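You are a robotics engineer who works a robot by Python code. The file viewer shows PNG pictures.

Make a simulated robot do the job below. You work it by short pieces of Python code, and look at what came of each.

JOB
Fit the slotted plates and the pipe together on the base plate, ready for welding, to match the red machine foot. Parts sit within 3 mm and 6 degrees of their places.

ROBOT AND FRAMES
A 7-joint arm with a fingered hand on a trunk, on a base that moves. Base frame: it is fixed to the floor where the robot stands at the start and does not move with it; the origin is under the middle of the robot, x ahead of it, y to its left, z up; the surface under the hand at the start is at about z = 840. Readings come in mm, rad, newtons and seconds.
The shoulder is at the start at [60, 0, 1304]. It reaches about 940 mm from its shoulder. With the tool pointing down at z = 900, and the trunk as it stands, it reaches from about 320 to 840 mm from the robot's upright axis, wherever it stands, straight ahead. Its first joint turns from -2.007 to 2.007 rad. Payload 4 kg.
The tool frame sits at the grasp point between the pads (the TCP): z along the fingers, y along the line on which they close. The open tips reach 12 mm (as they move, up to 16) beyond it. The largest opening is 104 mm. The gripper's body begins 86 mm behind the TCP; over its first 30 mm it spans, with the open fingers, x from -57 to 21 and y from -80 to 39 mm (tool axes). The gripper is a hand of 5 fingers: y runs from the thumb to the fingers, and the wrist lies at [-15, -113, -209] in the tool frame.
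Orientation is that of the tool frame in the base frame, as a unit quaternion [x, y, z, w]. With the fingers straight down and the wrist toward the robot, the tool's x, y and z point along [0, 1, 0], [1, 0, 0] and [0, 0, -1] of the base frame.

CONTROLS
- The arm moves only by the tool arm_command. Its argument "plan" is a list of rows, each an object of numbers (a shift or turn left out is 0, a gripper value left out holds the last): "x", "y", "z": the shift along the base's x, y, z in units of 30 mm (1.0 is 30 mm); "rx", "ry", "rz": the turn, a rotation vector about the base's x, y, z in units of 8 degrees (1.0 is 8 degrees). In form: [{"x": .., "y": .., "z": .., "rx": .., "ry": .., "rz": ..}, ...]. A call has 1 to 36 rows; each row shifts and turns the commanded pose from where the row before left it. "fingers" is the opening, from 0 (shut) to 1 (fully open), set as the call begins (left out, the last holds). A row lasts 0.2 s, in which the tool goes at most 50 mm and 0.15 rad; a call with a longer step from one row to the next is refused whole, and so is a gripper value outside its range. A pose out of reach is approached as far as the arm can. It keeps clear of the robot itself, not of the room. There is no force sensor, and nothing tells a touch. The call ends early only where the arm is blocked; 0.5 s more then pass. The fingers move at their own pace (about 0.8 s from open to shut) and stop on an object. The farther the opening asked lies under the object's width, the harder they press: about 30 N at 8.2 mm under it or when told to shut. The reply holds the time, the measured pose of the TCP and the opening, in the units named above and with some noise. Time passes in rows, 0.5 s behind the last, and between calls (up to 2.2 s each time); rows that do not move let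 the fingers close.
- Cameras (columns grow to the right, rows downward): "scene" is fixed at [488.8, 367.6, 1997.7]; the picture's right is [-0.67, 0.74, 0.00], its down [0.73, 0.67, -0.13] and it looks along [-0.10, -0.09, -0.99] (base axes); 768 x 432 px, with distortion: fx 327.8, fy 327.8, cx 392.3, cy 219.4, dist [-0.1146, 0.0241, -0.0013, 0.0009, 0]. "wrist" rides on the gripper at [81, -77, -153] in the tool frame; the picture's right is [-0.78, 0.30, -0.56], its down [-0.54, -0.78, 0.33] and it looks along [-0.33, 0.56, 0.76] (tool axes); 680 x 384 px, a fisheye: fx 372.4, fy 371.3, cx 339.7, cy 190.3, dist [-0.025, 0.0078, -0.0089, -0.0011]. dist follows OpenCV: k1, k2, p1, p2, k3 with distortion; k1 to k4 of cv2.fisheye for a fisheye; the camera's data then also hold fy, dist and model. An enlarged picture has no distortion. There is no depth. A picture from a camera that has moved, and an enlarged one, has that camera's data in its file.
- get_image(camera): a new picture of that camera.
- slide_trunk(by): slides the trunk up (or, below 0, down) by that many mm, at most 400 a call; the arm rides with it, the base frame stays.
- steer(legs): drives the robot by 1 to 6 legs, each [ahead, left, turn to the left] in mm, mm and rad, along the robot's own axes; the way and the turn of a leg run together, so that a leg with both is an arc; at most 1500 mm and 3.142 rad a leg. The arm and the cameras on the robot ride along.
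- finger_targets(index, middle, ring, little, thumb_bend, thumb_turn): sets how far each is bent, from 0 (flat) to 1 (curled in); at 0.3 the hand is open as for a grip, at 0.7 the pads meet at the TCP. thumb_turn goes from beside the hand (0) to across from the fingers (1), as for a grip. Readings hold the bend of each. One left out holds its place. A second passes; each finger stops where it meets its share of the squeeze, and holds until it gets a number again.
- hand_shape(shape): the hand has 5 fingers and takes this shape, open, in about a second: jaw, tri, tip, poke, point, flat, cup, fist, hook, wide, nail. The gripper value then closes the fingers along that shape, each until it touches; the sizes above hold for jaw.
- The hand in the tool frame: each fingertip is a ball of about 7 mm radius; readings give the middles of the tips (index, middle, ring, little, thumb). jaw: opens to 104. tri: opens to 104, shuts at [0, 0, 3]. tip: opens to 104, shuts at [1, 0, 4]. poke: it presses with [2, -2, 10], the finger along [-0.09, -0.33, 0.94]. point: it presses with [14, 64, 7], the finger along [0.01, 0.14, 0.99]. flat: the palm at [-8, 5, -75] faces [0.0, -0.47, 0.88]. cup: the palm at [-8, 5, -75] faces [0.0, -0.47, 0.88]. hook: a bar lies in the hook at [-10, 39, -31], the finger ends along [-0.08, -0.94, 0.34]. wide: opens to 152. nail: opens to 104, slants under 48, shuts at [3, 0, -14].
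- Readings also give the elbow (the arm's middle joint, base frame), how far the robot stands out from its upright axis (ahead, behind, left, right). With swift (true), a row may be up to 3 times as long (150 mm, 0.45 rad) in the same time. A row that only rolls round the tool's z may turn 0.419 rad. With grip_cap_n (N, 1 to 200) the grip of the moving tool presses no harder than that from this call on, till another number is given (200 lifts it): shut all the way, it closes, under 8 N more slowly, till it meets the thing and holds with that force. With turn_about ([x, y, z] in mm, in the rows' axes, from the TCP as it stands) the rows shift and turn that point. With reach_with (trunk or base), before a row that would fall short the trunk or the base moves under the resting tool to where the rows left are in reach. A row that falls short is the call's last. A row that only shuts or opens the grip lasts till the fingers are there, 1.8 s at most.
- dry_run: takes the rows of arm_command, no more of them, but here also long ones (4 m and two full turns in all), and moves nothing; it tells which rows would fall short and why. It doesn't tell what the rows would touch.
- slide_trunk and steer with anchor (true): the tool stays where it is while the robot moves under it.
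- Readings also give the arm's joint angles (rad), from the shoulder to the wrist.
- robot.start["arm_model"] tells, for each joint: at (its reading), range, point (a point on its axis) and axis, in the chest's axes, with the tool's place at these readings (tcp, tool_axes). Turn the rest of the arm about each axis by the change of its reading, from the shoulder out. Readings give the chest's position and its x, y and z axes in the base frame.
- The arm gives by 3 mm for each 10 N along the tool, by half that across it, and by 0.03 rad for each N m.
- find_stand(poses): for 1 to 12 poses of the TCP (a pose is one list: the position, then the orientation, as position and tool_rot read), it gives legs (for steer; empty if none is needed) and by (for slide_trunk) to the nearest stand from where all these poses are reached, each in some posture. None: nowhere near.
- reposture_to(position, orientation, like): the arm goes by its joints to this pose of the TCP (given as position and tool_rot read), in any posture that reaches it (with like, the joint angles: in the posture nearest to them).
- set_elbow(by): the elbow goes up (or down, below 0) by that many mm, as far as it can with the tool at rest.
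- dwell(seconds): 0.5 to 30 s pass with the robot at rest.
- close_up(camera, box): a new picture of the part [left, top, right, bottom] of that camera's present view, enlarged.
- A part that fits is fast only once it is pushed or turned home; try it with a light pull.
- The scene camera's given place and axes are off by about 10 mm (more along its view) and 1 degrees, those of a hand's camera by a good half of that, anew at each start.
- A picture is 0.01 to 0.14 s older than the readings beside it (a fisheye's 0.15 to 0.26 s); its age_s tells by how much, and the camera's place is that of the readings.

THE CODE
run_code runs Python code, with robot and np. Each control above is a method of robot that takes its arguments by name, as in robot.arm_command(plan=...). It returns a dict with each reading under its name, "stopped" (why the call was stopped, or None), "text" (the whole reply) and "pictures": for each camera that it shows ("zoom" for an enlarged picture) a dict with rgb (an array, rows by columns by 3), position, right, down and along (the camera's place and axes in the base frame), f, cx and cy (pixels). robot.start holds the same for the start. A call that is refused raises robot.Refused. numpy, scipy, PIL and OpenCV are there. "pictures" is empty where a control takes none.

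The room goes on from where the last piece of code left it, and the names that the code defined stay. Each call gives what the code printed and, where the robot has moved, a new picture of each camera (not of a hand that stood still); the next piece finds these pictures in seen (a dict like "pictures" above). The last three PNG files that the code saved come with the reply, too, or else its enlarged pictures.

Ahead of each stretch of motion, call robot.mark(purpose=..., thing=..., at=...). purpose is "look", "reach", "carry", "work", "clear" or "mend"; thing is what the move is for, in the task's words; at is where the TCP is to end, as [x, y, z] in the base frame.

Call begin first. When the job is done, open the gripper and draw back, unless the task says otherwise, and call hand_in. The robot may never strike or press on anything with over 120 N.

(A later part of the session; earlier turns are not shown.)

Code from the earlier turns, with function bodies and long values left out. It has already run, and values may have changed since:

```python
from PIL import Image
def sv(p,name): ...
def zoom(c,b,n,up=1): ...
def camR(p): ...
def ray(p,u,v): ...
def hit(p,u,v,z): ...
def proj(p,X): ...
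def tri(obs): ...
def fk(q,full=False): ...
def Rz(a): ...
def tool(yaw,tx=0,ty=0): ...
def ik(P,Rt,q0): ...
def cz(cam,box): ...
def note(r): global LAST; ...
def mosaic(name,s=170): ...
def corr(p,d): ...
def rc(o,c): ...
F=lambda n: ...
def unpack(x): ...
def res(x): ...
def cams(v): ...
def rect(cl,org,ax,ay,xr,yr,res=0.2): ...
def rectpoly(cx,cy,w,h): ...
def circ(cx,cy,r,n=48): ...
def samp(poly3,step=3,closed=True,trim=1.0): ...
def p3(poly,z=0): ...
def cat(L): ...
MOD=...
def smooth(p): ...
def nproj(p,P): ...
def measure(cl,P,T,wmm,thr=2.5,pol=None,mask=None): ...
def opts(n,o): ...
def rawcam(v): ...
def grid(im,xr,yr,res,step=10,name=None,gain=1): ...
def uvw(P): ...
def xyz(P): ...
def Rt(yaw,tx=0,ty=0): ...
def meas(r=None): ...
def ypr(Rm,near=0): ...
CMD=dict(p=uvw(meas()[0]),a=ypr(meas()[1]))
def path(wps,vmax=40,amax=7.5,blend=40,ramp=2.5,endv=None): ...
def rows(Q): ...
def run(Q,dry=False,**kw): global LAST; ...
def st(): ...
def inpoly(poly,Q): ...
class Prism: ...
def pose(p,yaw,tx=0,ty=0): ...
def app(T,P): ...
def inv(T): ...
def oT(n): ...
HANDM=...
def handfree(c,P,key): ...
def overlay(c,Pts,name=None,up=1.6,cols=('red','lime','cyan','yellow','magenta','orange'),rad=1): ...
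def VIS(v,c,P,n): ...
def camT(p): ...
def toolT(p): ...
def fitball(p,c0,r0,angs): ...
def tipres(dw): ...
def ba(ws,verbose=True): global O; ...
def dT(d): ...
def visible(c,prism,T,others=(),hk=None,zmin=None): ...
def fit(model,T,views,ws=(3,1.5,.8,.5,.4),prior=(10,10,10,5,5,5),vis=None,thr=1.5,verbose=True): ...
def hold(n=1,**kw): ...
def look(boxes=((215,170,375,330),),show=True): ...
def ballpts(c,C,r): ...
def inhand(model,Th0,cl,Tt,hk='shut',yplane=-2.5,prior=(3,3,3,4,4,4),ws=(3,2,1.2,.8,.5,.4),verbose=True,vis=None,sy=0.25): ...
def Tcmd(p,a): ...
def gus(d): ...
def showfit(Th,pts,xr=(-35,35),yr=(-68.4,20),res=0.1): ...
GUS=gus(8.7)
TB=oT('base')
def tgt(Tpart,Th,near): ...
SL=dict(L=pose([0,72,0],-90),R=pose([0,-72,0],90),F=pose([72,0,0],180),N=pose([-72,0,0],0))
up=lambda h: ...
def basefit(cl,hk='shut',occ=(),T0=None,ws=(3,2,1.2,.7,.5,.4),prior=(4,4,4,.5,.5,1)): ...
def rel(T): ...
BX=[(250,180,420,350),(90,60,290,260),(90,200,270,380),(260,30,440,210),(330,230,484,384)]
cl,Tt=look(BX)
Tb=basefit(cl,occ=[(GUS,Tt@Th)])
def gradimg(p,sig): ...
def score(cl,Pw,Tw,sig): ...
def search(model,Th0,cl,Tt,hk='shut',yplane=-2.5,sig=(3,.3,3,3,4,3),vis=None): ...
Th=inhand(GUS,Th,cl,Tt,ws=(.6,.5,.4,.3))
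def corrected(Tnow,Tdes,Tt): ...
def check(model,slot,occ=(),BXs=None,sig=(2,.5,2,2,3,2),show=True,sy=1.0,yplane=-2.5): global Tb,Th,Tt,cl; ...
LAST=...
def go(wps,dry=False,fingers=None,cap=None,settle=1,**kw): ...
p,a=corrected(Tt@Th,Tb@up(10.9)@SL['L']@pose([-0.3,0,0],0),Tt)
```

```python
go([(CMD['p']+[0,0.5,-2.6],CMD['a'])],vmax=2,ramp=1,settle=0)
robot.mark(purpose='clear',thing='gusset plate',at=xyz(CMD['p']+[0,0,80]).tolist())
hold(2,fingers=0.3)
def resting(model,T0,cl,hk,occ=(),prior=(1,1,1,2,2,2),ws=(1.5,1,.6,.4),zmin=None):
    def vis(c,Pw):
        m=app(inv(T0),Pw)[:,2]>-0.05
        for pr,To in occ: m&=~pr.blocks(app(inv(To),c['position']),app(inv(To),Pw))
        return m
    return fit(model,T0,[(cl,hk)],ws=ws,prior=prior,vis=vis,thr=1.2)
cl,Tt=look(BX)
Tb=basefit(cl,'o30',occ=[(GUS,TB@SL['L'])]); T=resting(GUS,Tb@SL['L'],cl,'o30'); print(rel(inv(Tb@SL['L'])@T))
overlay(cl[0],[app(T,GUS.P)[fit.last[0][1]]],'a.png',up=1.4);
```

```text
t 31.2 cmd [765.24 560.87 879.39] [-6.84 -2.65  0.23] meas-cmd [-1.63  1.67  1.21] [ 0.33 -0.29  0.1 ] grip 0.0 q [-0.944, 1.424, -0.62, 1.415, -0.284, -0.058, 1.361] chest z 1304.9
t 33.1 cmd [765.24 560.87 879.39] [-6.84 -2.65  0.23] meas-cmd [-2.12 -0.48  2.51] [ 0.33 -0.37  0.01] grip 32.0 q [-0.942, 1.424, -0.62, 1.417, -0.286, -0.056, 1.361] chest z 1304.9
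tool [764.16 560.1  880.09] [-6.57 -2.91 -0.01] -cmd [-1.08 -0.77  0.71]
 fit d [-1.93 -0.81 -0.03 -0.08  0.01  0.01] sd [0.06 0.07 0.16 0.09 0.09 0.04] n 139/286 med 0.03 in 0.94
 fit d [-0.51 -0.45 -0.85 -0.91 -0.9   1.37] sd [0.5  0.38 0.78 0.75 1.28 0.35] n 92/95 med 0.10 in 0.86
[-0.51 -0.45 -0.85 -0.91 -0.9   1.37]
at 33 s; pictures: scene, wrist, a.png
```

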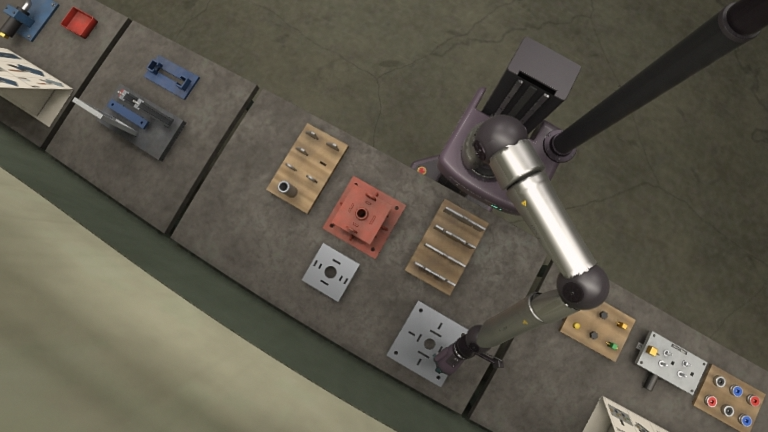

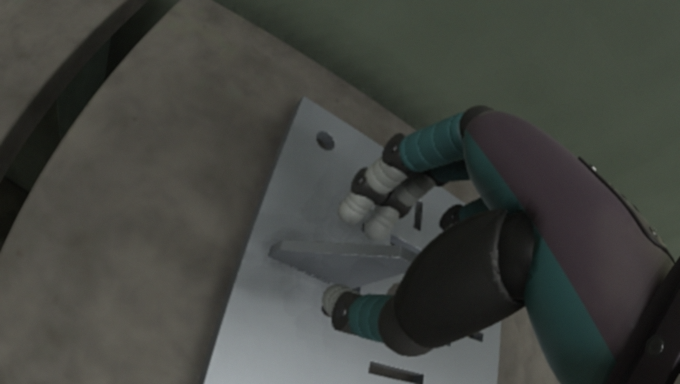

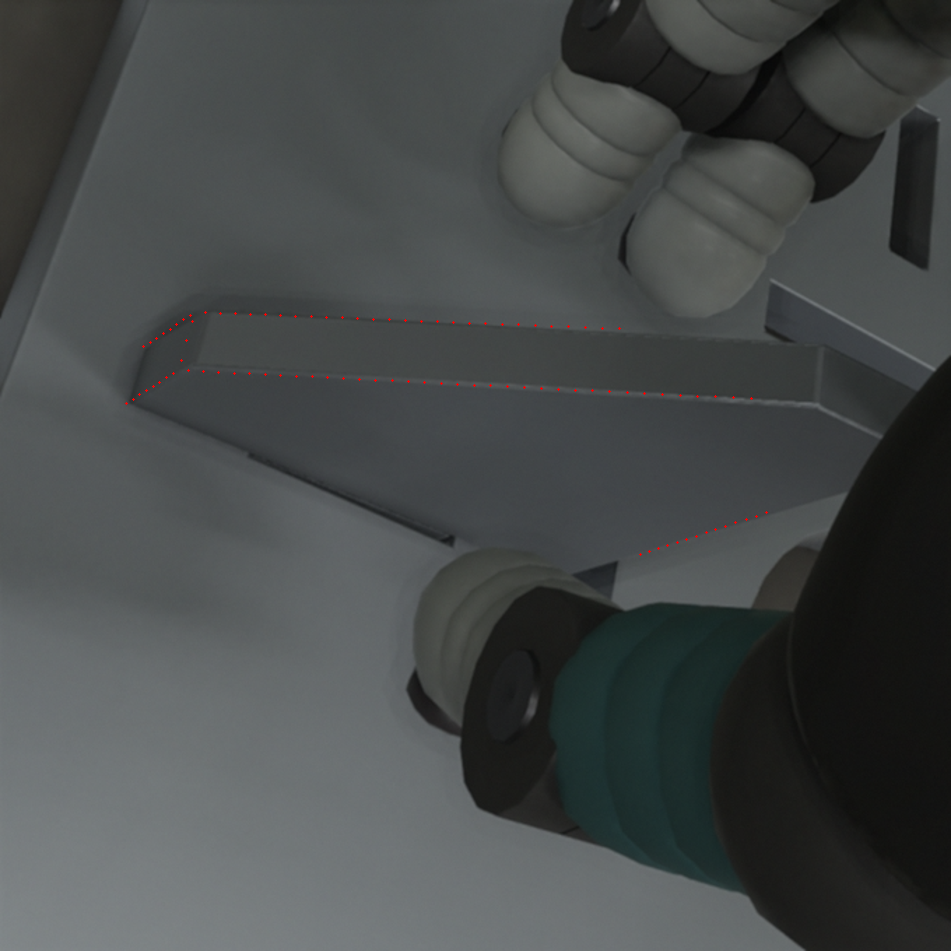

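```python
DONE=[(GUS,TB@SL['L'])]
def pickT(Tpart,a,h,flip,yoff=-2.2):
    """tool pose for a pinch at (a,h) of the plate; flip: tool x along -a"""
    Th_=np.eye(4); Th_[:3,:3]=np.diag([-1,1,-1.]) if flip else np.diag([1,-1,-1.]); Th_[:3,3]=np.array([0,yoff,0])-Th_[:3,:3]@np.array([a,0,h]); return Th_
GR={n:oT('rA')@pose([u,vv,0],90) for n,(u,vv) in dict(G3=(-40.2,45.3),G4=(-40.2,-45),G1=(-110.3,45.3),G2=(-110.4,-45)).items()}
Th=pickT(GR['G1'],6,34,False); p,a=tgt(GR['G1'],Th,0); print(p,a)
OFF=np.array([-1.,-0.5,1.2])
robot.mark(purpose='reach',thing='gusset plate',at=xyz(p).tolist())
W=[(CMD['p']+[0,0,100],CMD['a']),([560,200,1040],[-3,0,0]),(p+[0,30,125],a),(p+[0,0,60]-OFF,a),(p-OFF,a)]
go(W,blend=[45,150,45,20],vmax=42)
cl,Tt=look(BX)
T=resting(GUS,GR['G1'],cl,'o30',prior=(3,3,3,1,1,1),ws=(3,2,1,.6,.4)); print('in tool',rel(inv(Th)@inv(Tt)@T))
overlay(cl[0],[app(T,GUS.P)[fit.last[0][1]]],'a.png',up=1.2);
```

```text
[ 326.89 -145.87  890.18] [-0.22  0.    0.  ]
t 40.0 cmd [ 327.89 -145.37  888.98] [-0.22  0.    0.  ] meas-cmd [-2.53  0.63  1.22] [ 0.38 -0.13  0.39] grip 32.0 q [0.916, 1.593, -1.0, 1.471, -1.187, -1.515, 0.616] chest z 1295.3
tool [ 324.65 -145.47  890.35] [ 0.04 -0.07  0.31] -cmd [-3.24 -0.1   1.37]
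 fit d [-0.3  -0.44  1.19 -0.62  0.12 -0.44] sd [0.26 0.33 0.47 0.22 0.13 0.47] n 114/127 med 0.04 in 0.98
in tool [-0.88 -2.61  1.06 -0.56  0.43 -0.7 ]
at 40 s; pictures: scene, wrist, a.png
```

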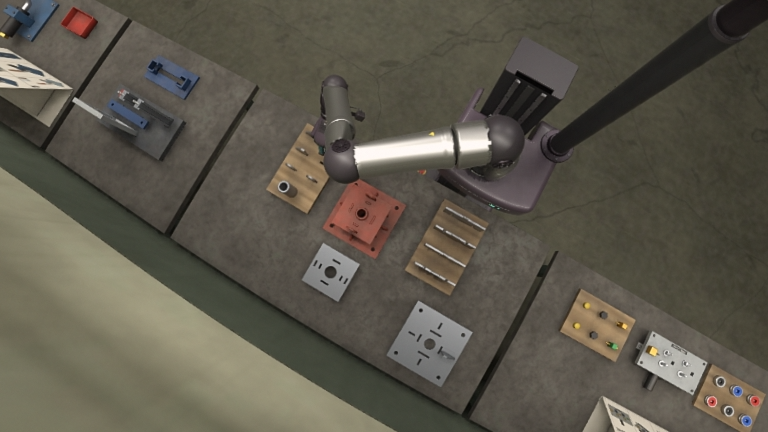

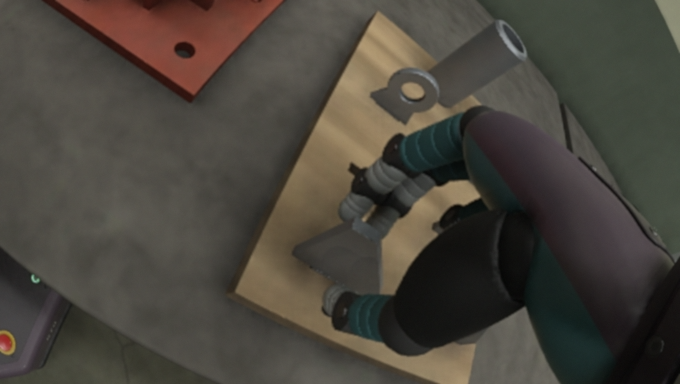

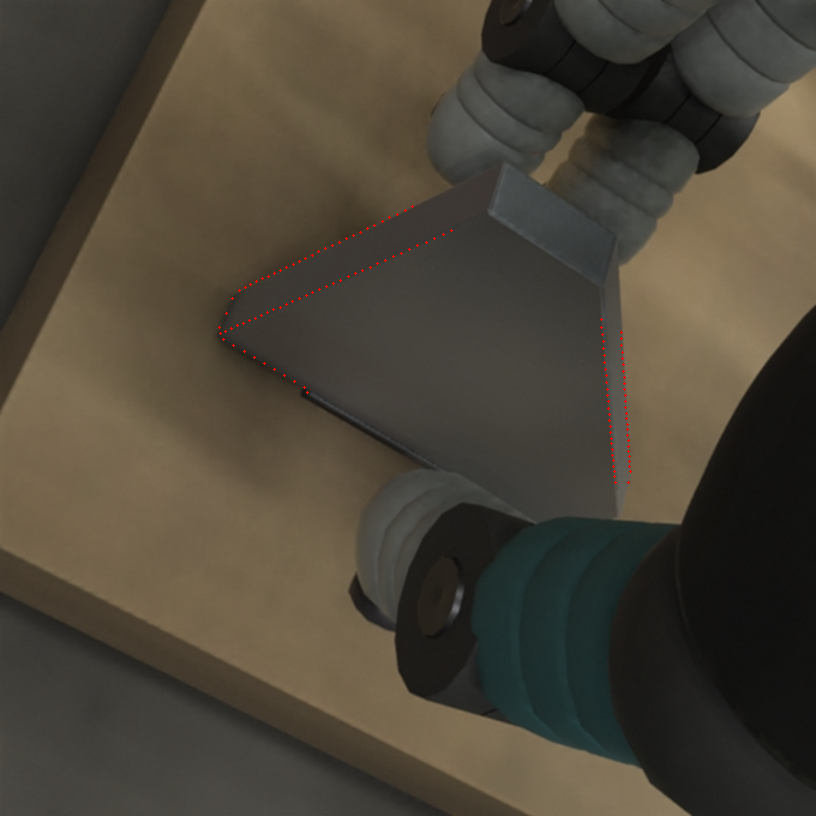

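```python
p=CMD['p']+[2.3,-0.6,0.5]; Q=np.array([np.r_[p,CMD['a']]]*2)
r=run(Q,fingers=0.0,grip_cap_n=10); print(r['fingertips'],r['bend'])
r=hold(1); print(r['fingertips'],r['bend'])
robot.mark(purpose='carry',thing='gusset plate',at=xyz([764,428,882]).tolist())
r=go([(CMD['p']+[0,0,60],CMD['a'])],vmax=20,ramp=3,settle=0); print(r['fingertips'],r['bend'])
cl,Tt=look(BX[:1]); Th=search(GUS,Th,cl,Tt); Th=inhand(GUS,Th,cl,Tt,ws=(.6,.5,.4,.3),sy=1); showfit(Th,inhand.pts); print(LAST['elbow'])
```

```text
t 41.0 cmd [ 330.19 -145.97  889.48] [-0.22  0.    0.  ] meas-cmd [-1.34 -0.58  1.22] [ 0.38 -0.13  0.39] grip 9.4 q [0.915, 1.592, -1.0, 1.468, -1.187, -1.511, 0.621] chest z 1295.3
[[8.7, 10.5, 4.2], [-7.9, 9.3, 4.0], [-24.8, -7.3, -54.8], [-35.8, -8.2, -62.2], [-0.1, -14.3, 3.3]] [0.67, 0.69, 0.95, 0.96, 0.64, 1.0]
t 41.9 cmd [ 330.19 -145.97  889.48] [-0.22  0.    0.  ] meas-cmd [-1.34 -0.58  1.02] [ 0.38 -0.13  0.39] grip 2.0 q [0.915, 1.592, -1.0, 1.468, -1.187, -1.511, 0.621] chest z 1295.4
[[8.7, 5.7, 3.5], [-8.9, 6.7, 3.7], [-25.5, -6.6, -61.5], [-35.9, -7.9, -66.6], [0.3, -11.0, 3.0]] [0.7, 0.7, 0.99, 1.0, 0.67, 1.0]
t 43.6 cmd [ 330.19 -145.97  949.48] [-0.22  0.    0.  ] meas-cmd [-1.04 -1.06 -0.08] [ 0.38 -0.13  0.39] grip 1.9 q [0.88, 1.478, -1.061, 1.548, -1.264, -1.571, 0.651] chest z 1295.3
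[[8.7, 5.7, 3.5], [-8.9, 6.7, 3.7], [-25.2, -4.1, -66.4], [-37.2, -5.9, -69.9], [0.3, -11.0, 3.0]] [0.7, 0.7, 1.0, 1.0, 0.67, 1.0]
tool [ 330.25 -146.04  949.01] [ 0.08 -0.13  0.19] -cmd [ 0.05 -0.06 -0.47]
 search [ 0.27 -0.22  1.7   1.71  0.36 -0.34] score 0.85
 inhand d [-0.34 -0.11 -0.6  -0.22  0.18 -0.69] sd [0.21 0.25 0.53 0.29 0.16 0.21] n 84/112 med 0.03 in 0.98 origin [-6.26 -3.12 32.85] plane [ 5.99  0.25 29.31]
[413.6, 144.7, 1328.8]
at 44 s; pictures: scene, wrist, a.png
```

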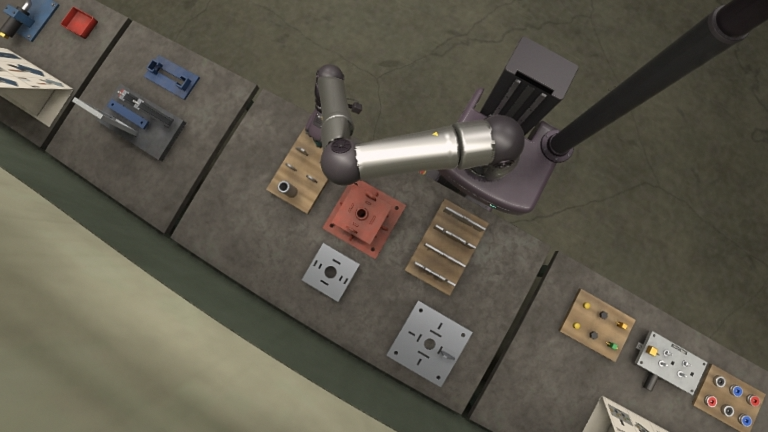

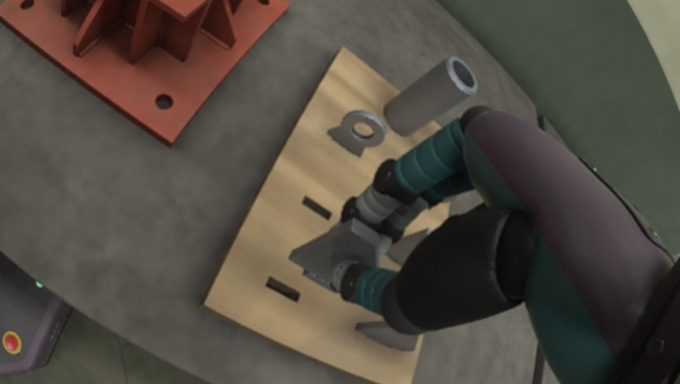

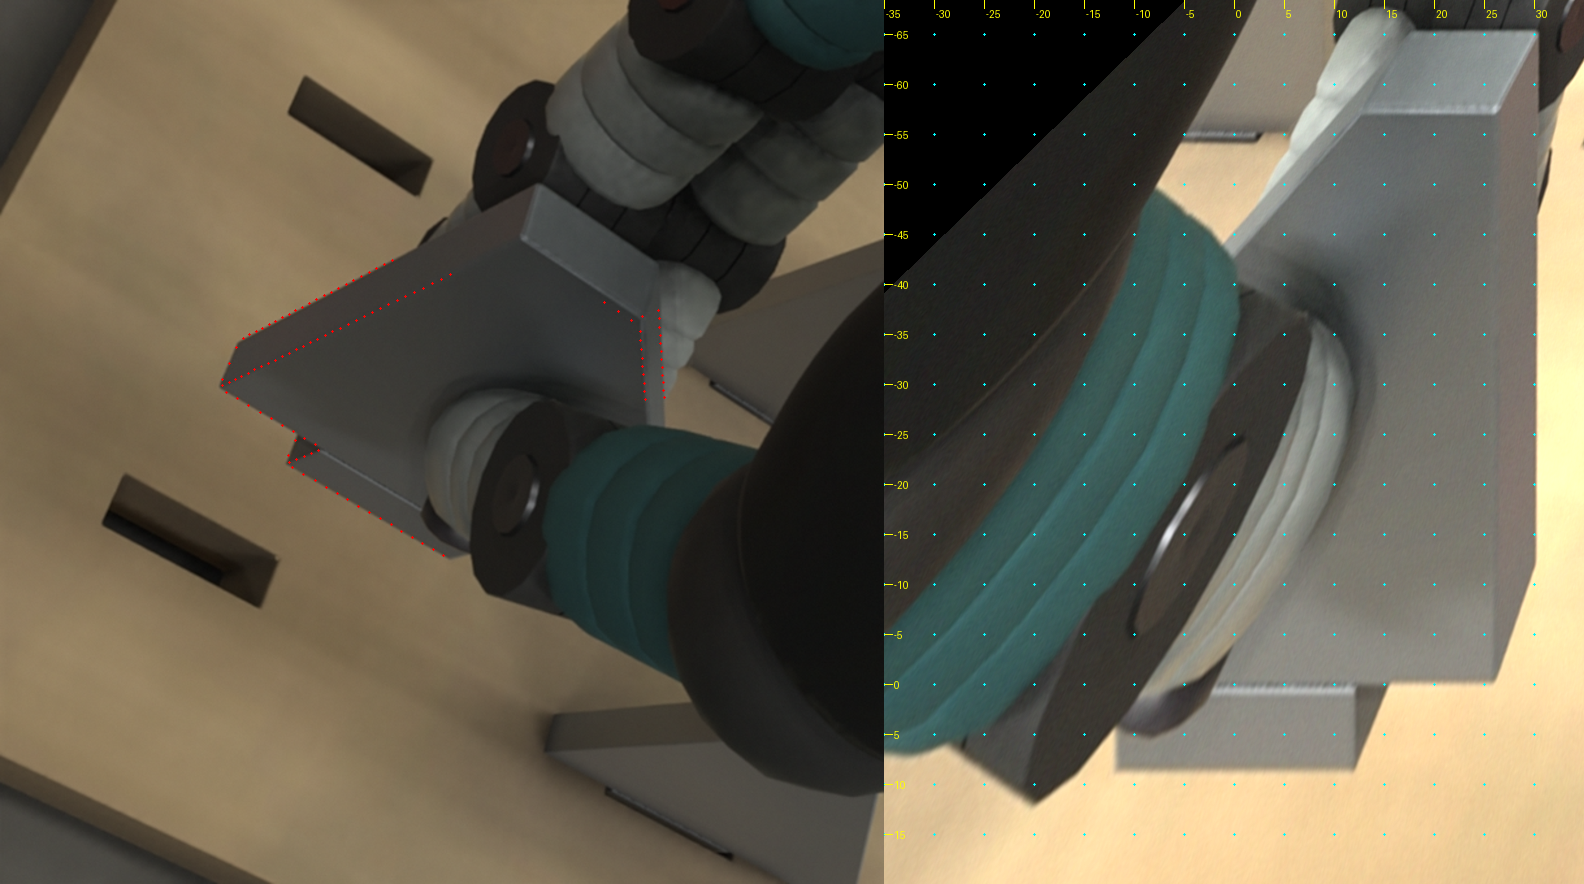

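```python
HANDM['thumb']=[(425,200),(470,160),(470,100),(680,100),(680,384),(560,384),(520,305),(450,325),(410,337),(378,312),(338,297),(327,285),(327,265),(338,256),(362,260),(395,264),(403,255),(412,235)]
def check(model,slot,occ=(),BXs=None,sig=(2,.5,2,2,3,2),show=True,sy=1.0,yplane=-2.5,zmin=0.5):
    global cl,Tt,Th,Tb
    cl,Tt=look(BXs or BX)
    def vis(c,Pw):
        m=app(inv(TB),Pw)[:,2]>zmin
        for pr,To in occ: m&=~pr.blocks(app(inv(To),c['position']),app(inv(To),Pw))
        return m
    Th=search(model,Th,cl,Tt,hk='thumb',sig=sig,vis=vis,yplane=yplane); Th=inhand(model,Th,cl,Tt,hk='thumb',ws=(.6,.5,.4,.3),sy=sy,vis=vis,yplane=yplane)
    Tb=basefit(cl,occ=[(model,Tt@Th)]+list(occ))
    e=rel(inv(Tb@slot)@Tt@Th); print('part in slot frame',e,'tips',[LAST['fingertips'][i] for i in(0,1,4)])
    if show: overlay(cl[0],[inhand.pts,app(Tb,MOD['base'][0])[fit.last[0][1]]],'a.png',up=1.2)
    return e
Th=inhand(GUS,Th,cl,Tt,hk='thumb',ws=(1,.6,.5,.4,.3),sy=1)
TB=TB@pose([-1.8,-0.6,0.5],0.05)
p,a=tgt(TB@up(16)@SL['R'],Th,0); print(p,a)
W=[(CMD['p']+[25,35,90],CMD['a']),([590,170,1045],a),(p+[0,0,70],a),(p-OFF,a)]
go(W,blend=[50,150,40],vmax=42)
e=check(GUS,SL['R'],DONE)
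```

```text
inhand d [-0.36 -0.5  -0.99  0.83 -0.27  0.28] sd [0.13 0.15 0.32 0.1  0.1  0.2 ] n 126/157 med 0.03 in 0.94 origin [-6.64 -2.65 33.84] plane [ 6.49  1.16 30.25]
[761.03 428.45 898.26] [-0.25 -2.31  0.25]
t 49.0 cmd [762.03 428.95 897.06] [-0.25 -2.31  0.25] meas-cmd [-1.83  2.2  -0.46] [0.24 0.24 0.09] grip 1.8 q [-0.756, 1.377, -0.684, 1.639, -0.51, -0.436, 1.321] chest z 1305.7
tool [761.46 430.61 896.18] [-0.21 -2.09  0.3 ] -cmd [-0.57  1.66 -0.88]
 search [ 0.26 -0.54  1.14  0.24  0.12 -0.98] score 0.87
 inhand d [-0.44 -0.69 -1.17  0.55 -0.26  0.86] sd [0.14 0.16 0.32 0.11 0.11 0.21] n 123/157 med 0.02 in 0.93 origin [-6.89 -2.83 33.84] plane [ 6.82  1.41 30.23]
 fit d [ 0.31  0.36  0.27  0.04  0.15 -0.08] sd [0.04 0.03 0.09 0.04 0.04 0.03] n 305/481 med 0.06 in 0.99
part in slot frame [ 1.59  0.16 13.69  0.87 -0.15  0.01] tips [[8.7, 5.7, 3.5], [-7.2, 4.9, 3.9], [0.4, -9.9, 2.5]]
at 49 s; pictures: scene, wrist, a.png
```

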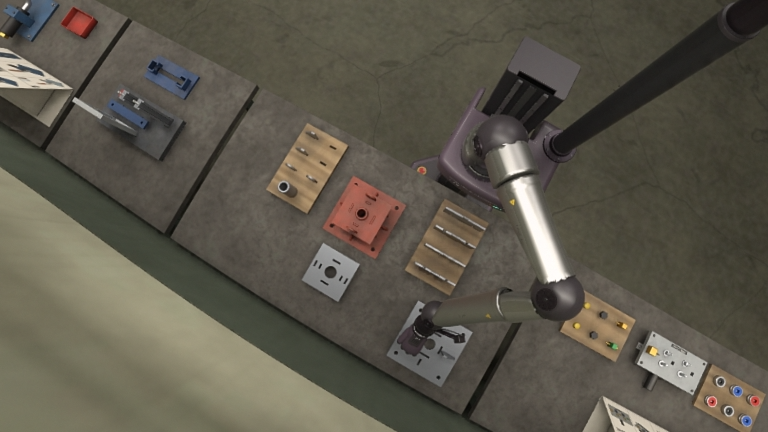

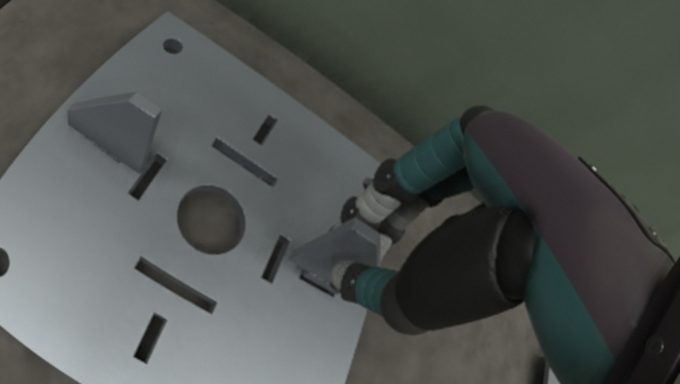

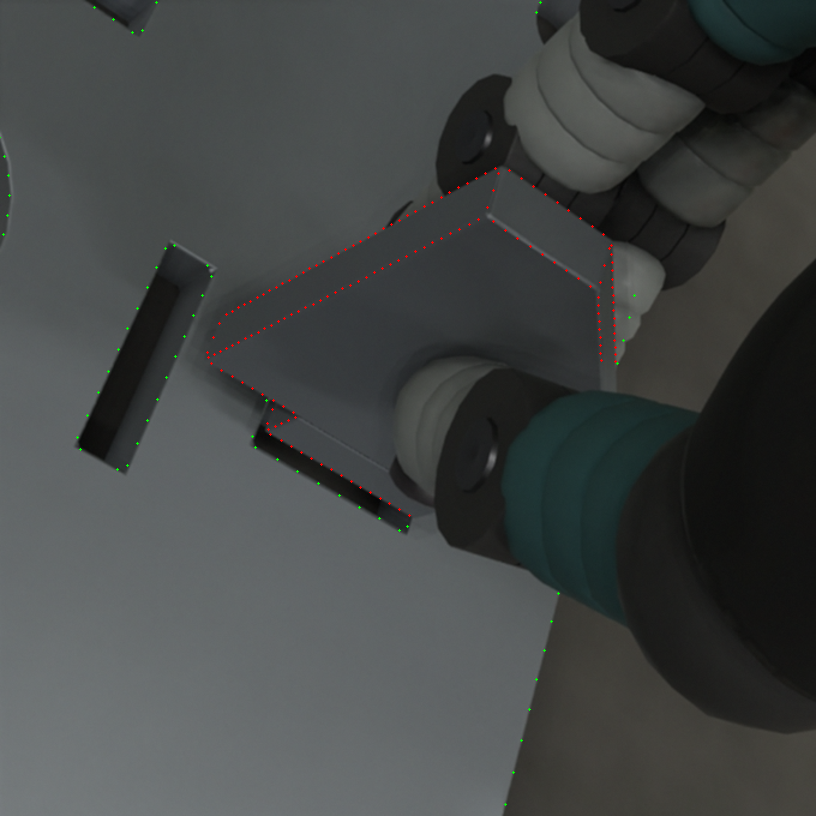

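```python
cx_,_=look([(55,70,175,190)]); T=resting(GUS,Tb@SL['L'],cx_,None,prior=(1,1,.05,2,.05,2)); print(rel(inv(Tb@SL['L'])@T))
A=overlay(cx_[0],[app(T,GUS.P)[fit.last[0][1]]],up=1.3); sgn=np.sign(app(inv(T),cx_[0]['position'])[1])
B=grid(rect(cx_,T[:3,3]+T[:3,1]*3*sgn,T[:3,0],-T[:3,2],(-35,35),(-68.4,20),.1),(-35,35),(-68.4,20),.1,step=2,gain=2)
Image.fromarray(np.hstack([A,B[:884]])).save('a.png')
for sy in(.1,.3): T_=inhand(GUS,Th,cl,Tt,hk='thumb',ws=(.5,.4,.3),sy=sy,yplane=-2.05); print(rel(inv(Tb@SL['R'])@Tt@T_))
```

```text
tool [761.46 430.61 896.18] [-0.21 -2.09  0.3 ] -cmd [-0.57  1.66 -0.88]
 fit d [-0.22  0.06 -0.01  0.51 -0.01  1.98] sd [0.05 0.08 0.05 0.12 0.04 0.18] n 194/202 med 0.05 in 0.92
[-0.22  0.06 -0.01  0.51 -0.01  1.98]
 inhand d [ 0.44  0.68  1.37 -0.41  0.32 -0.19] sd [0.11 0.08 0.17 0.09 0.11 0.23] n 121/157 med 0.05 in 0.93 origin [-6.44 -3.43 32.44] plane [ 6.23  0.1  28.92]
[ 2.02  0.81 15.07  0.46  0.17 -0.18]
 inhand d [ 0.2   0.27  0.54 -0.15  0.11 -0.05] sd [0.13 0.15 0.29 0.11 0.11 0.22] n 123/157 med 0.04 in 0.93 origin [-6.69 -3.07 33.29] plane [ 6.57  0.62 29.73]
[ 1.79  0.42 14.24  0.71 -0.04 -0.04]
at 49 s; pictures: a.png
```

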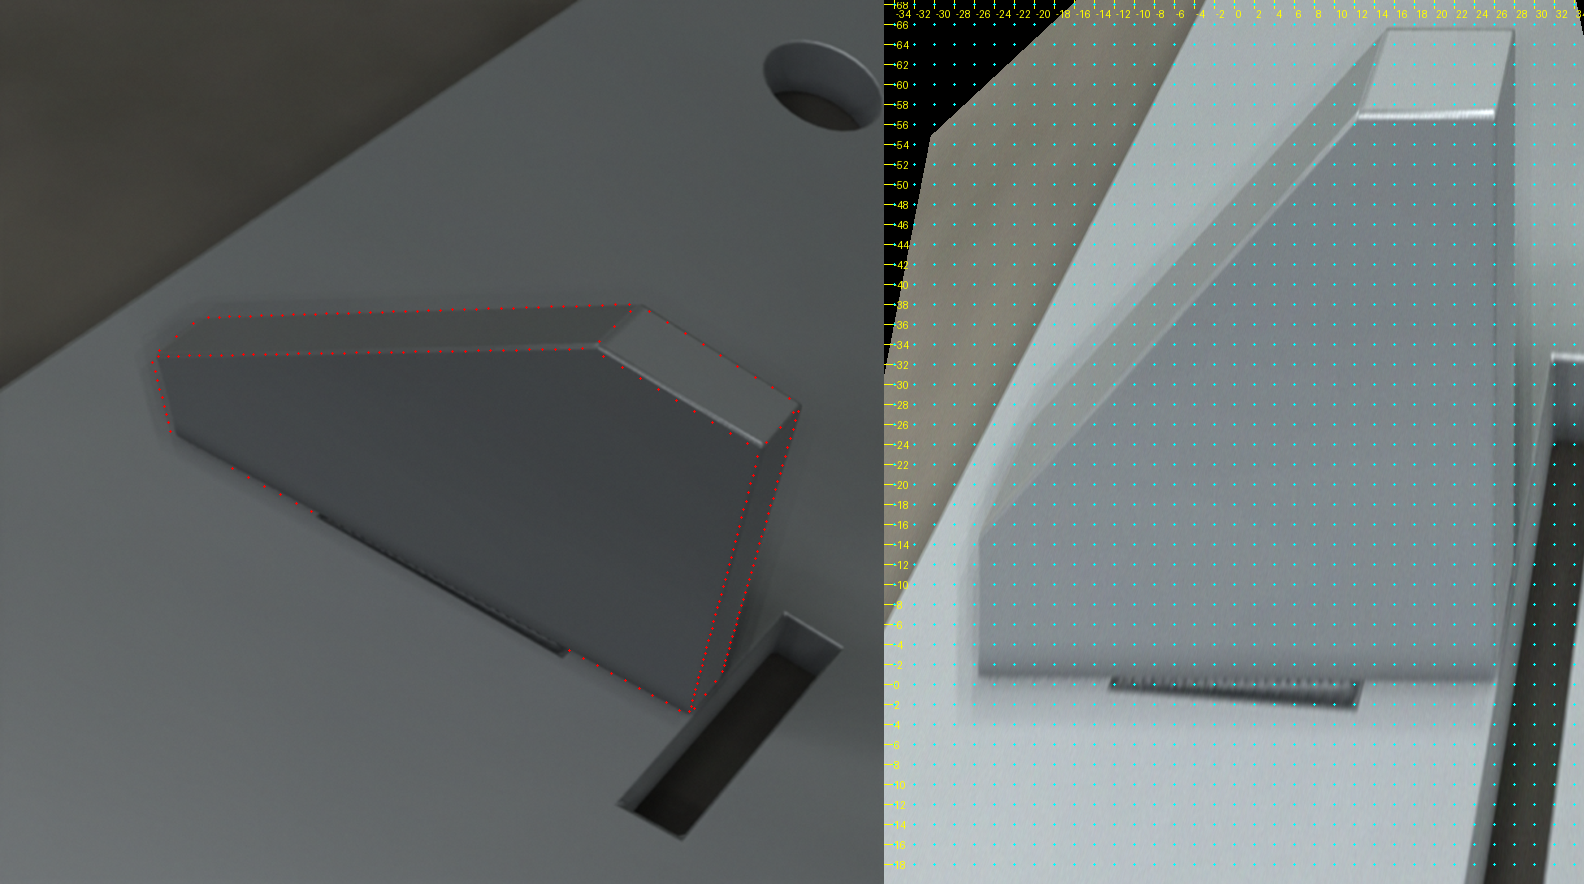

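```python
Th=T_
def insert(slot,h0,h1,bias=(0,0),v=3):
    p,a=corrected(Tt@Th,Tb@up(h0)@slot@pose([bias[0],bias[1],0],0),Tt)
    go([(p,a),(p-[0,0,h0-h1],a)],vmax=v,amax=1.5,ramp=1.3,blend=0.5)
insert(SL['R'],12,1.0,(-0.5,0))
e=check(GUS,SL['R'],DONE,sy=0.3,yplane=-2.05)
```

```text
t 50.6 cmd [761.98 426.69 883.83] [-0.21 -3.03  0.2 ] meas-cmd [-0.52  2.33  4.97] [ 0.2  -0.05  0.36] grip 1.4 q [-0.768, 1.417, -0.702, 1.63, -0.45, -0.466, 1.302] chest z 1304.6
tool [762.72 428.01 889.2 ] [ 0.06 -3.31  0.41] -cmd [0.74 1.32 5.36]
 search [ 0.67 -0.3   0.15  1.19  4.18 -0.06] score 0.88
 inhand d [ 0.04  0.53  0.85 -0.03  0.42 -0.32] sd [0.11 0.22 0.29 0.12 0.11 0.38] n 112/146 med 0.03 in 0.92 origin [-8.03 -4.46 31.64] plane [ 5.66 -0.22 28.71]
 fit d [1.32 0.06 0.86 0.05 0.02 0.1 ] sd [0.05 0.04 0.09 0.05 0.04 0.03] n 281/470 med 0.06 in 1.00
part in slot frame [-1.81  1.04  8.19  0.77  4.45 -0.34] tips [[8.7, 5.7, 3.5], [-7.8, 4.2, 3.8], [1.1, -11.5, 2.6]]
at 51 s; pictures: scene, wrist, a.png
```

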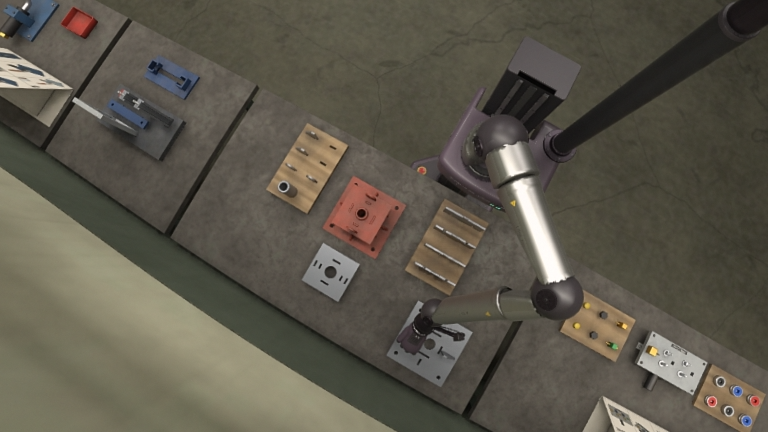

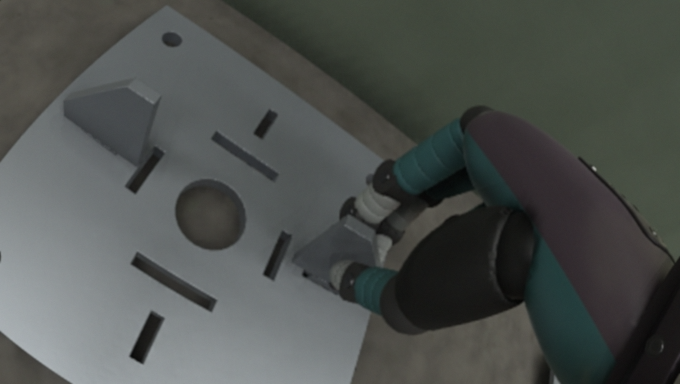

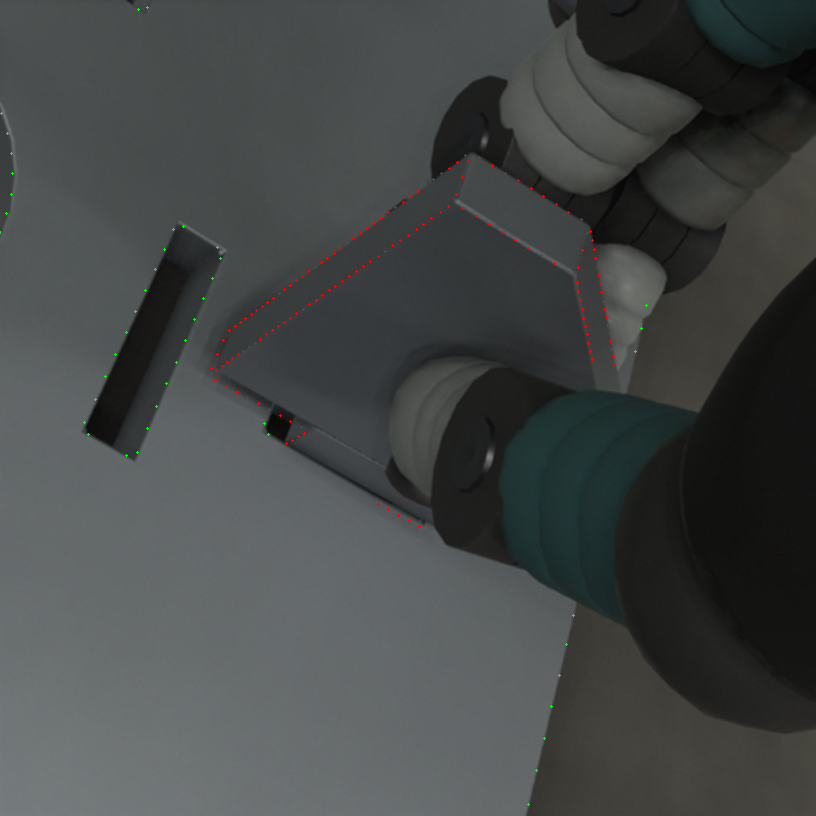

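```python
robot.mark(purpose='mend',thing='gusset plate',at=xyz([762,428,882]).tolist())
p,a=corrected(Tt@Th,Tb@up(11.3)@SL['R'],Tt); p=p+[0.3,0,5.0]; print(p,a)
go([(CMD['p']+[0,0,7],CMD['a']),(p,a)],vmax=4,amax=2,ramp=1.2,blend=1)
e=check(GUS,SL['R'],DONE,sy=0.3,yplane=-2.3)
```

```text
[762.84 426.   892.49] [ 0.02 -3.85  4.64]
t 52.0 cmd [762.84 426.   892.49] [ 0.02 -3.85  4.64] meas-cmd [-2.15 -0.81  1.41] [0.22 0.14 0.08] grip 1.4 q [-0.723, 1.398, -0.684, 1.656, -0.461, -0.555, 1.299] chest z 1305.3
tool [762.52 424.93 893.74] [ 0.09 -3.83  4.57] -cmd [-0.32 -1.07  1.25]
 search [-0.7  -0.73 -0.97 -1.   -1.71 -0.18] score 0.86
 inhand d [-0.09  0.1   0.28 -0.15  0.36 -0.51] sd [0.12 0.16 0.32 0.12 0.12 0.25] n 117/156 med 0.04 in 0.98 origin [-8.07 -3.43 32.57] plane [ 6.29  0.6  29.42]
 fit d [ 1.37  0.21  0.99  0.4   0.02 -0.08] sd [0.04 0.03 0.09 0.04 0.04 0.03] n 310/482 med 0.06 in 0.96
part in slot frame [-2.58 -0.36 11.71 -0.84 -0.71 -0.69] tips [[8.7, 5.7, 3.5], [-9.2, 5.1, 3.9], [-0.3, -10.8, 3.3]]
at 52 s; pictures: scene, wrist, a.png
```

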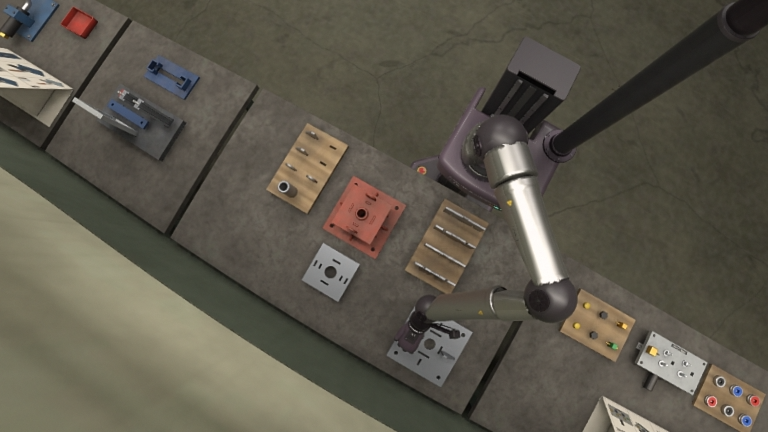

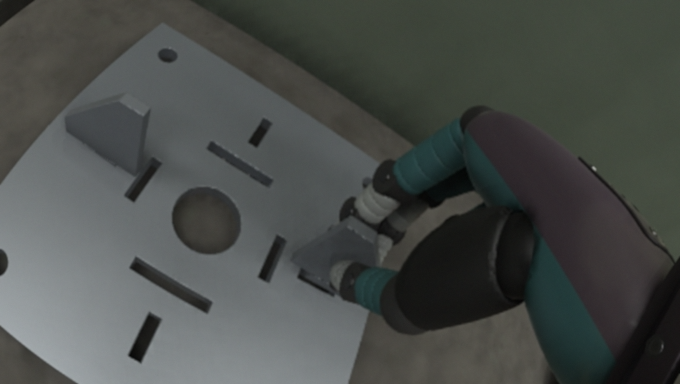

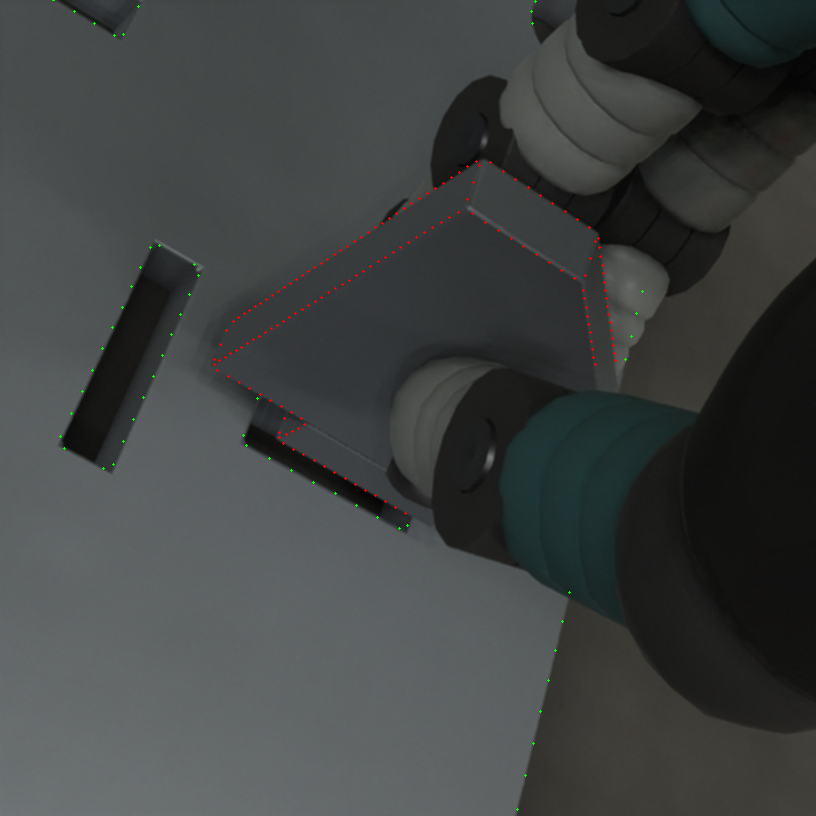

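```python
insert(SL['R'],11.3,8.0)
e=check(GUS,SL['R'],DONE,sy=0.3,yplane=-2.3)
```

```text
t 52.9 cmd [762.96 429.01 888.71] [ 0.7  -2.99  3.95] meas-cmd [-1.36 -0.75  1.09] [ 0.11 -0.06 -0.23] grip 1.4 q [-0.723, 1.396, -0.677, 1.642, -0.482, -0.529, 1.299] chest z 1305.3
tool [760.83 429.24 890.39] [ 0.77 -2.95  3.68] -cmd [-2.12  0.23  1.68]
 search [-0.   -0.5   0.01 -0.2  -0.39  0.06] score 0.87
 inhand d [-0.12  0.41  0.05  0.2   0.3  -1.1 ] sd [0.12 0.23 0.29 0.13 0.12 0.47] n 104/140 med 0.05 in 0.97 origin [-7.98 -3.83 32.53] plane [ 6.25  0.31 29.39]
 fit d [-0.96  0.85 -0.44 -0.08  0.22 -0.01] sd [0.04 0.04 0.09 0.04 0.04 0.03] n 303/474 med 0.06 in 0.99
part in slot frame [ 0.5   0.04  9.29 -0.16 -0.37 -1.13] tips [[8.7, 5.7, 3.5], [-9.2, 5.1, 3.9], [-0.3, -10.8, 3.3]]
at 53 s; pictures: scene, wrist, a.png
```

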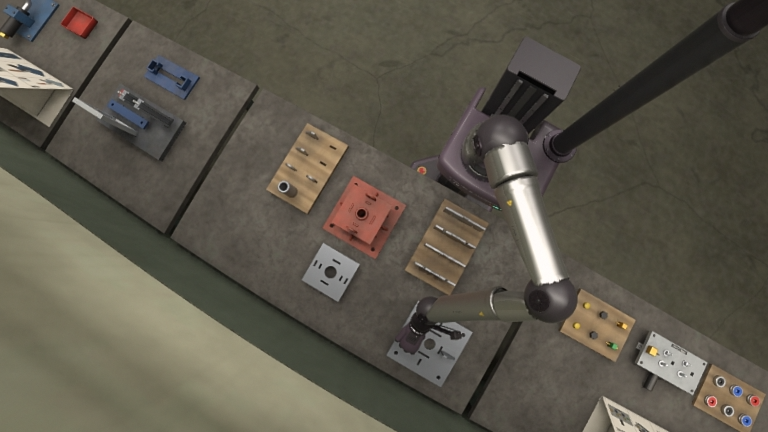

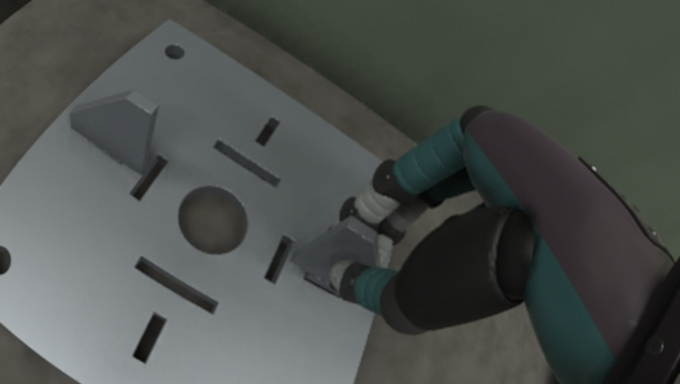

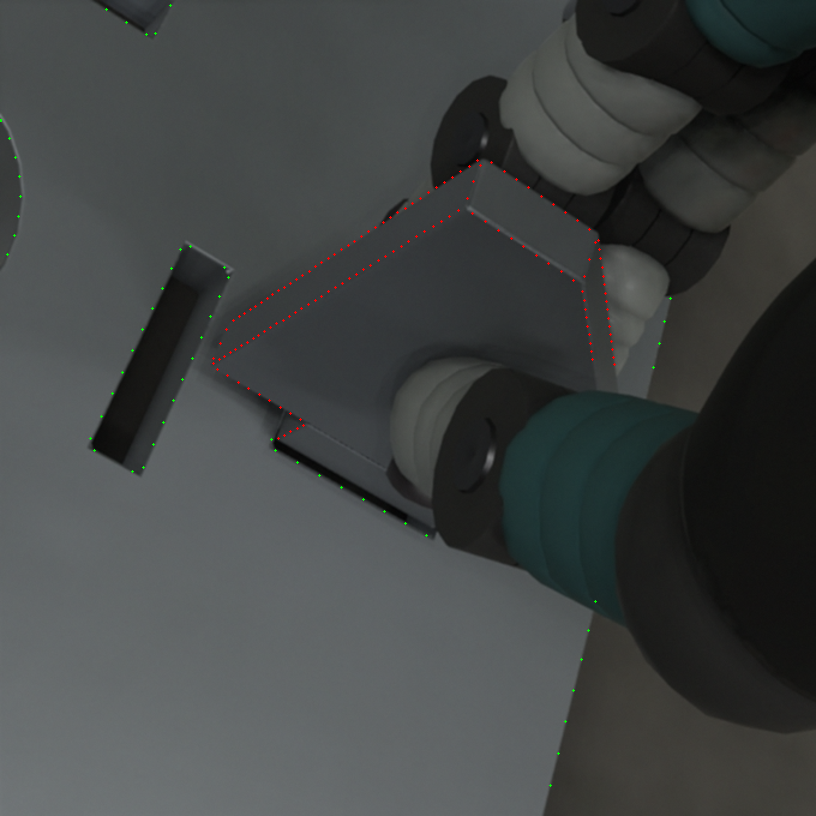

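```python
robot.mark(purpose='carry',thing='gusset plate',at=xyz([762,428,882]).tolist())
def home(slot,h1=0.5,bias=(0,0),v=3,yaw=True):
    e=rel(inv(Tb@slot)@Tt@Th); Tn=Tt@Th; Td=Tn.copy(); Td[:3,3]=(Tb@up(h1)@slot@pose([bias[0],bias[1],0],0))[:3,3]
    if yaw: Td[:3,:3]=(Tb@slot)[:3,:3]
    p,a=corrected(Tn,Td,Tt); mid=CMD['p']+(p-CMD['p'])*[.25,.25,.4]
    go([(mid,CMD['a']+(a-CMD['a'])*.4),(p,a)],vmax=v,amax=1.5,ramp=1.2,blend=1)
home(SL['R'],0.3,(-0.8,0))
e=check(GUS,SL['R'],DONE,sy=0.3,yplane=-2.3)
```

```text
t 53.9 cmd [762.92 427.95 879.68] [ 1.84 -2.81  3.59] meas-cmd [-1.25 -0.73  3.02] [ 0.13  0.06 -0.02] grip 1.4 q [-0.71, 1.419, -0.674, 1.621, -0.485, -0.543, 1.286] chest z 1305.4
tool [762.37 428.15 882.01] [ 1.94 -2.76  3.59] -cmd [-0.54  0.19  2.33]
 search [ 0.2  -0.05  0.03  0.81 -1.05  1.  ] score 0.85
 inhand d [-0.16 -0.29  0.24 -0.26  0.42  0.19] sd [0.15 0.22 0.28 0.13 0.13 0.52] n 96/135 med 0.04 in 0.91 origin [-7.38 -4.08 32.4 ] plane [ 6.    0.19 29.18]
 fit d [0.32 0.97 0.14 0.04 0.19 0.19] sd [0.04 0.04 0.09 0.04 0.04 0.03] n 284/467 med 0.06 in 0.96
part in slot frame [-0.19  0.25  0.65  0.6  -0.79  1.04] tips [[8.7, 5.7, 3.5], [-9.2, 5.1, 3.9], [1.0, -10.6, 2.6]]
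at 54 s; pictures: scene, wrist, a.png
```

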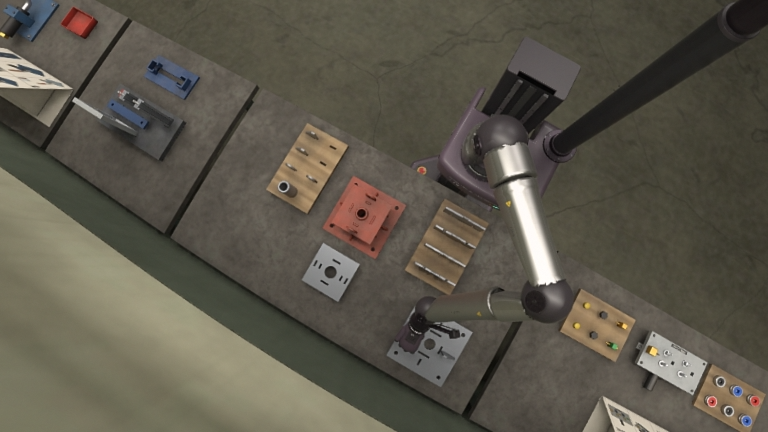

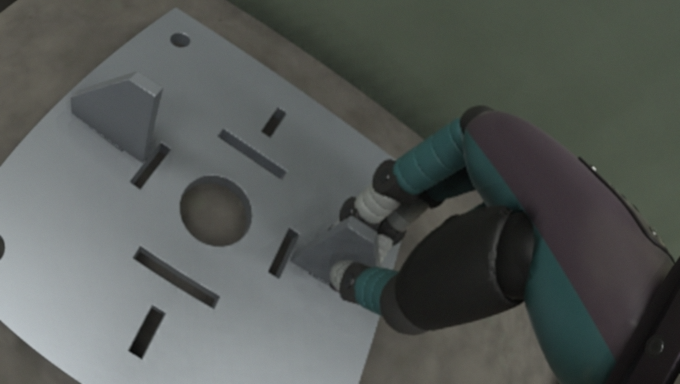

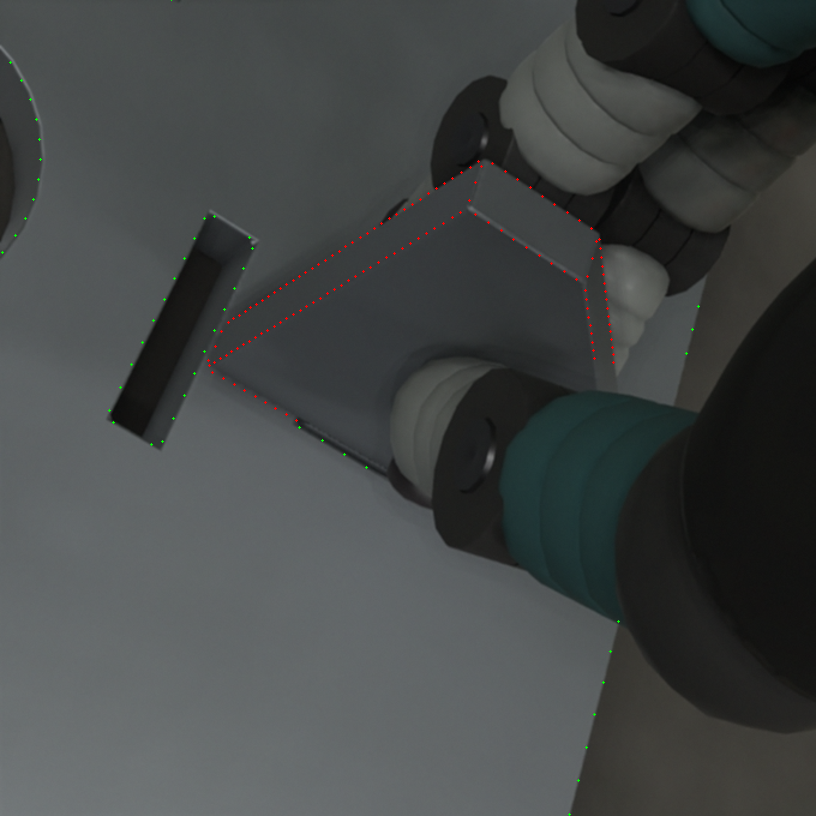

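```python
robot.mark(purpose='clear',thing='gusset plate',at=xyz(CMD['p']+[0,0,80]).tolist())
hold(1,fingers=0.3)
DONE.append((GUS,TB@SL['R']))
Th=pickT(GR['G4'],6,34,False); p,a=tgt(GR['G4'],Th,0); print(p,a)
OFF=np.array([-2.,-0.3,0.8])
robot.mark(purpose='reach',thing='gusset plate',at=xyz(p).tolist())
W=[(CMD['p']+[0,0,105],CMD['a']),([600,130,1040],[0,0,0]),(p+[10,40,130],a),(p+[0,0,60]-OFF,a),(p-OFF,a)]
go(W,dry=True,blend=[45,150,45,20],vmax=42)
go(W,blend=[45,150,45,20],vmax=42)
cl,Tt=look(BX)
T=resting(GUS,GR['G4'],cl,'o30',prior=(3,3,3,1,1,1),ws=(3,2,1,.6,.4)); print('in tool',rel(inv(Th)@inv(Tt)@T))
overlay(cl[0],[app(T,GUS.P)[fit.last[0][1]]],'a.png',up=1.0);
```

```text
t 55.6 cmd [762.92 427.95 879.68] [ 1.84 -2.81  3.59] meas-cmd [-2.46  0.26  1.32] [ 0.29 -0.03  0.05] grip 31.6 q [-0.712, 1.422, -0.674, 1.623, -0.482, -0.545, 1.285] chest z 1305.3
[ 396.64 -236.45  890.18] [-0.22  0.    0.  ]
26 every row is in reach
fingertips at the last pose, as now bent (base frame): [[459.0, -130.0, 886.0], [462.0, -147.0, 886.0], [437.0, -169.0, 946.0], [439.0, -180.0, 952.0], [415.0, -148.0, 887.0]]
t 62.2 cmd [ 398.64 -236.15  889.38] [-0.22  0.    0.  ] meas-cmd [-3.82 -2.14 -0.68] [ 0.22 -0.11  0.23] grip 31.6 q [1.011, 1.628, -0.967, 1.026, -1.26, -1.368, 0.935] chest z 1298.2
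tool [ 394.16 -236.87  888.68] [-0.07 -0.17  0.25] -cmd [-4.48 -0.72 -0.71]
 fit d [ 0.02 -1.31 -1.83 -0.27  0.44 -1.41] sd [0.78 1.03 1.31 0.26 0.14 0.47] n 109/111 med 0.04 in 1.00
in tool [ 0.3  -3.67 -0.3  -0.1   0.69 -1.56]
at 62 s; pictures: scene, wrist, a.png
```

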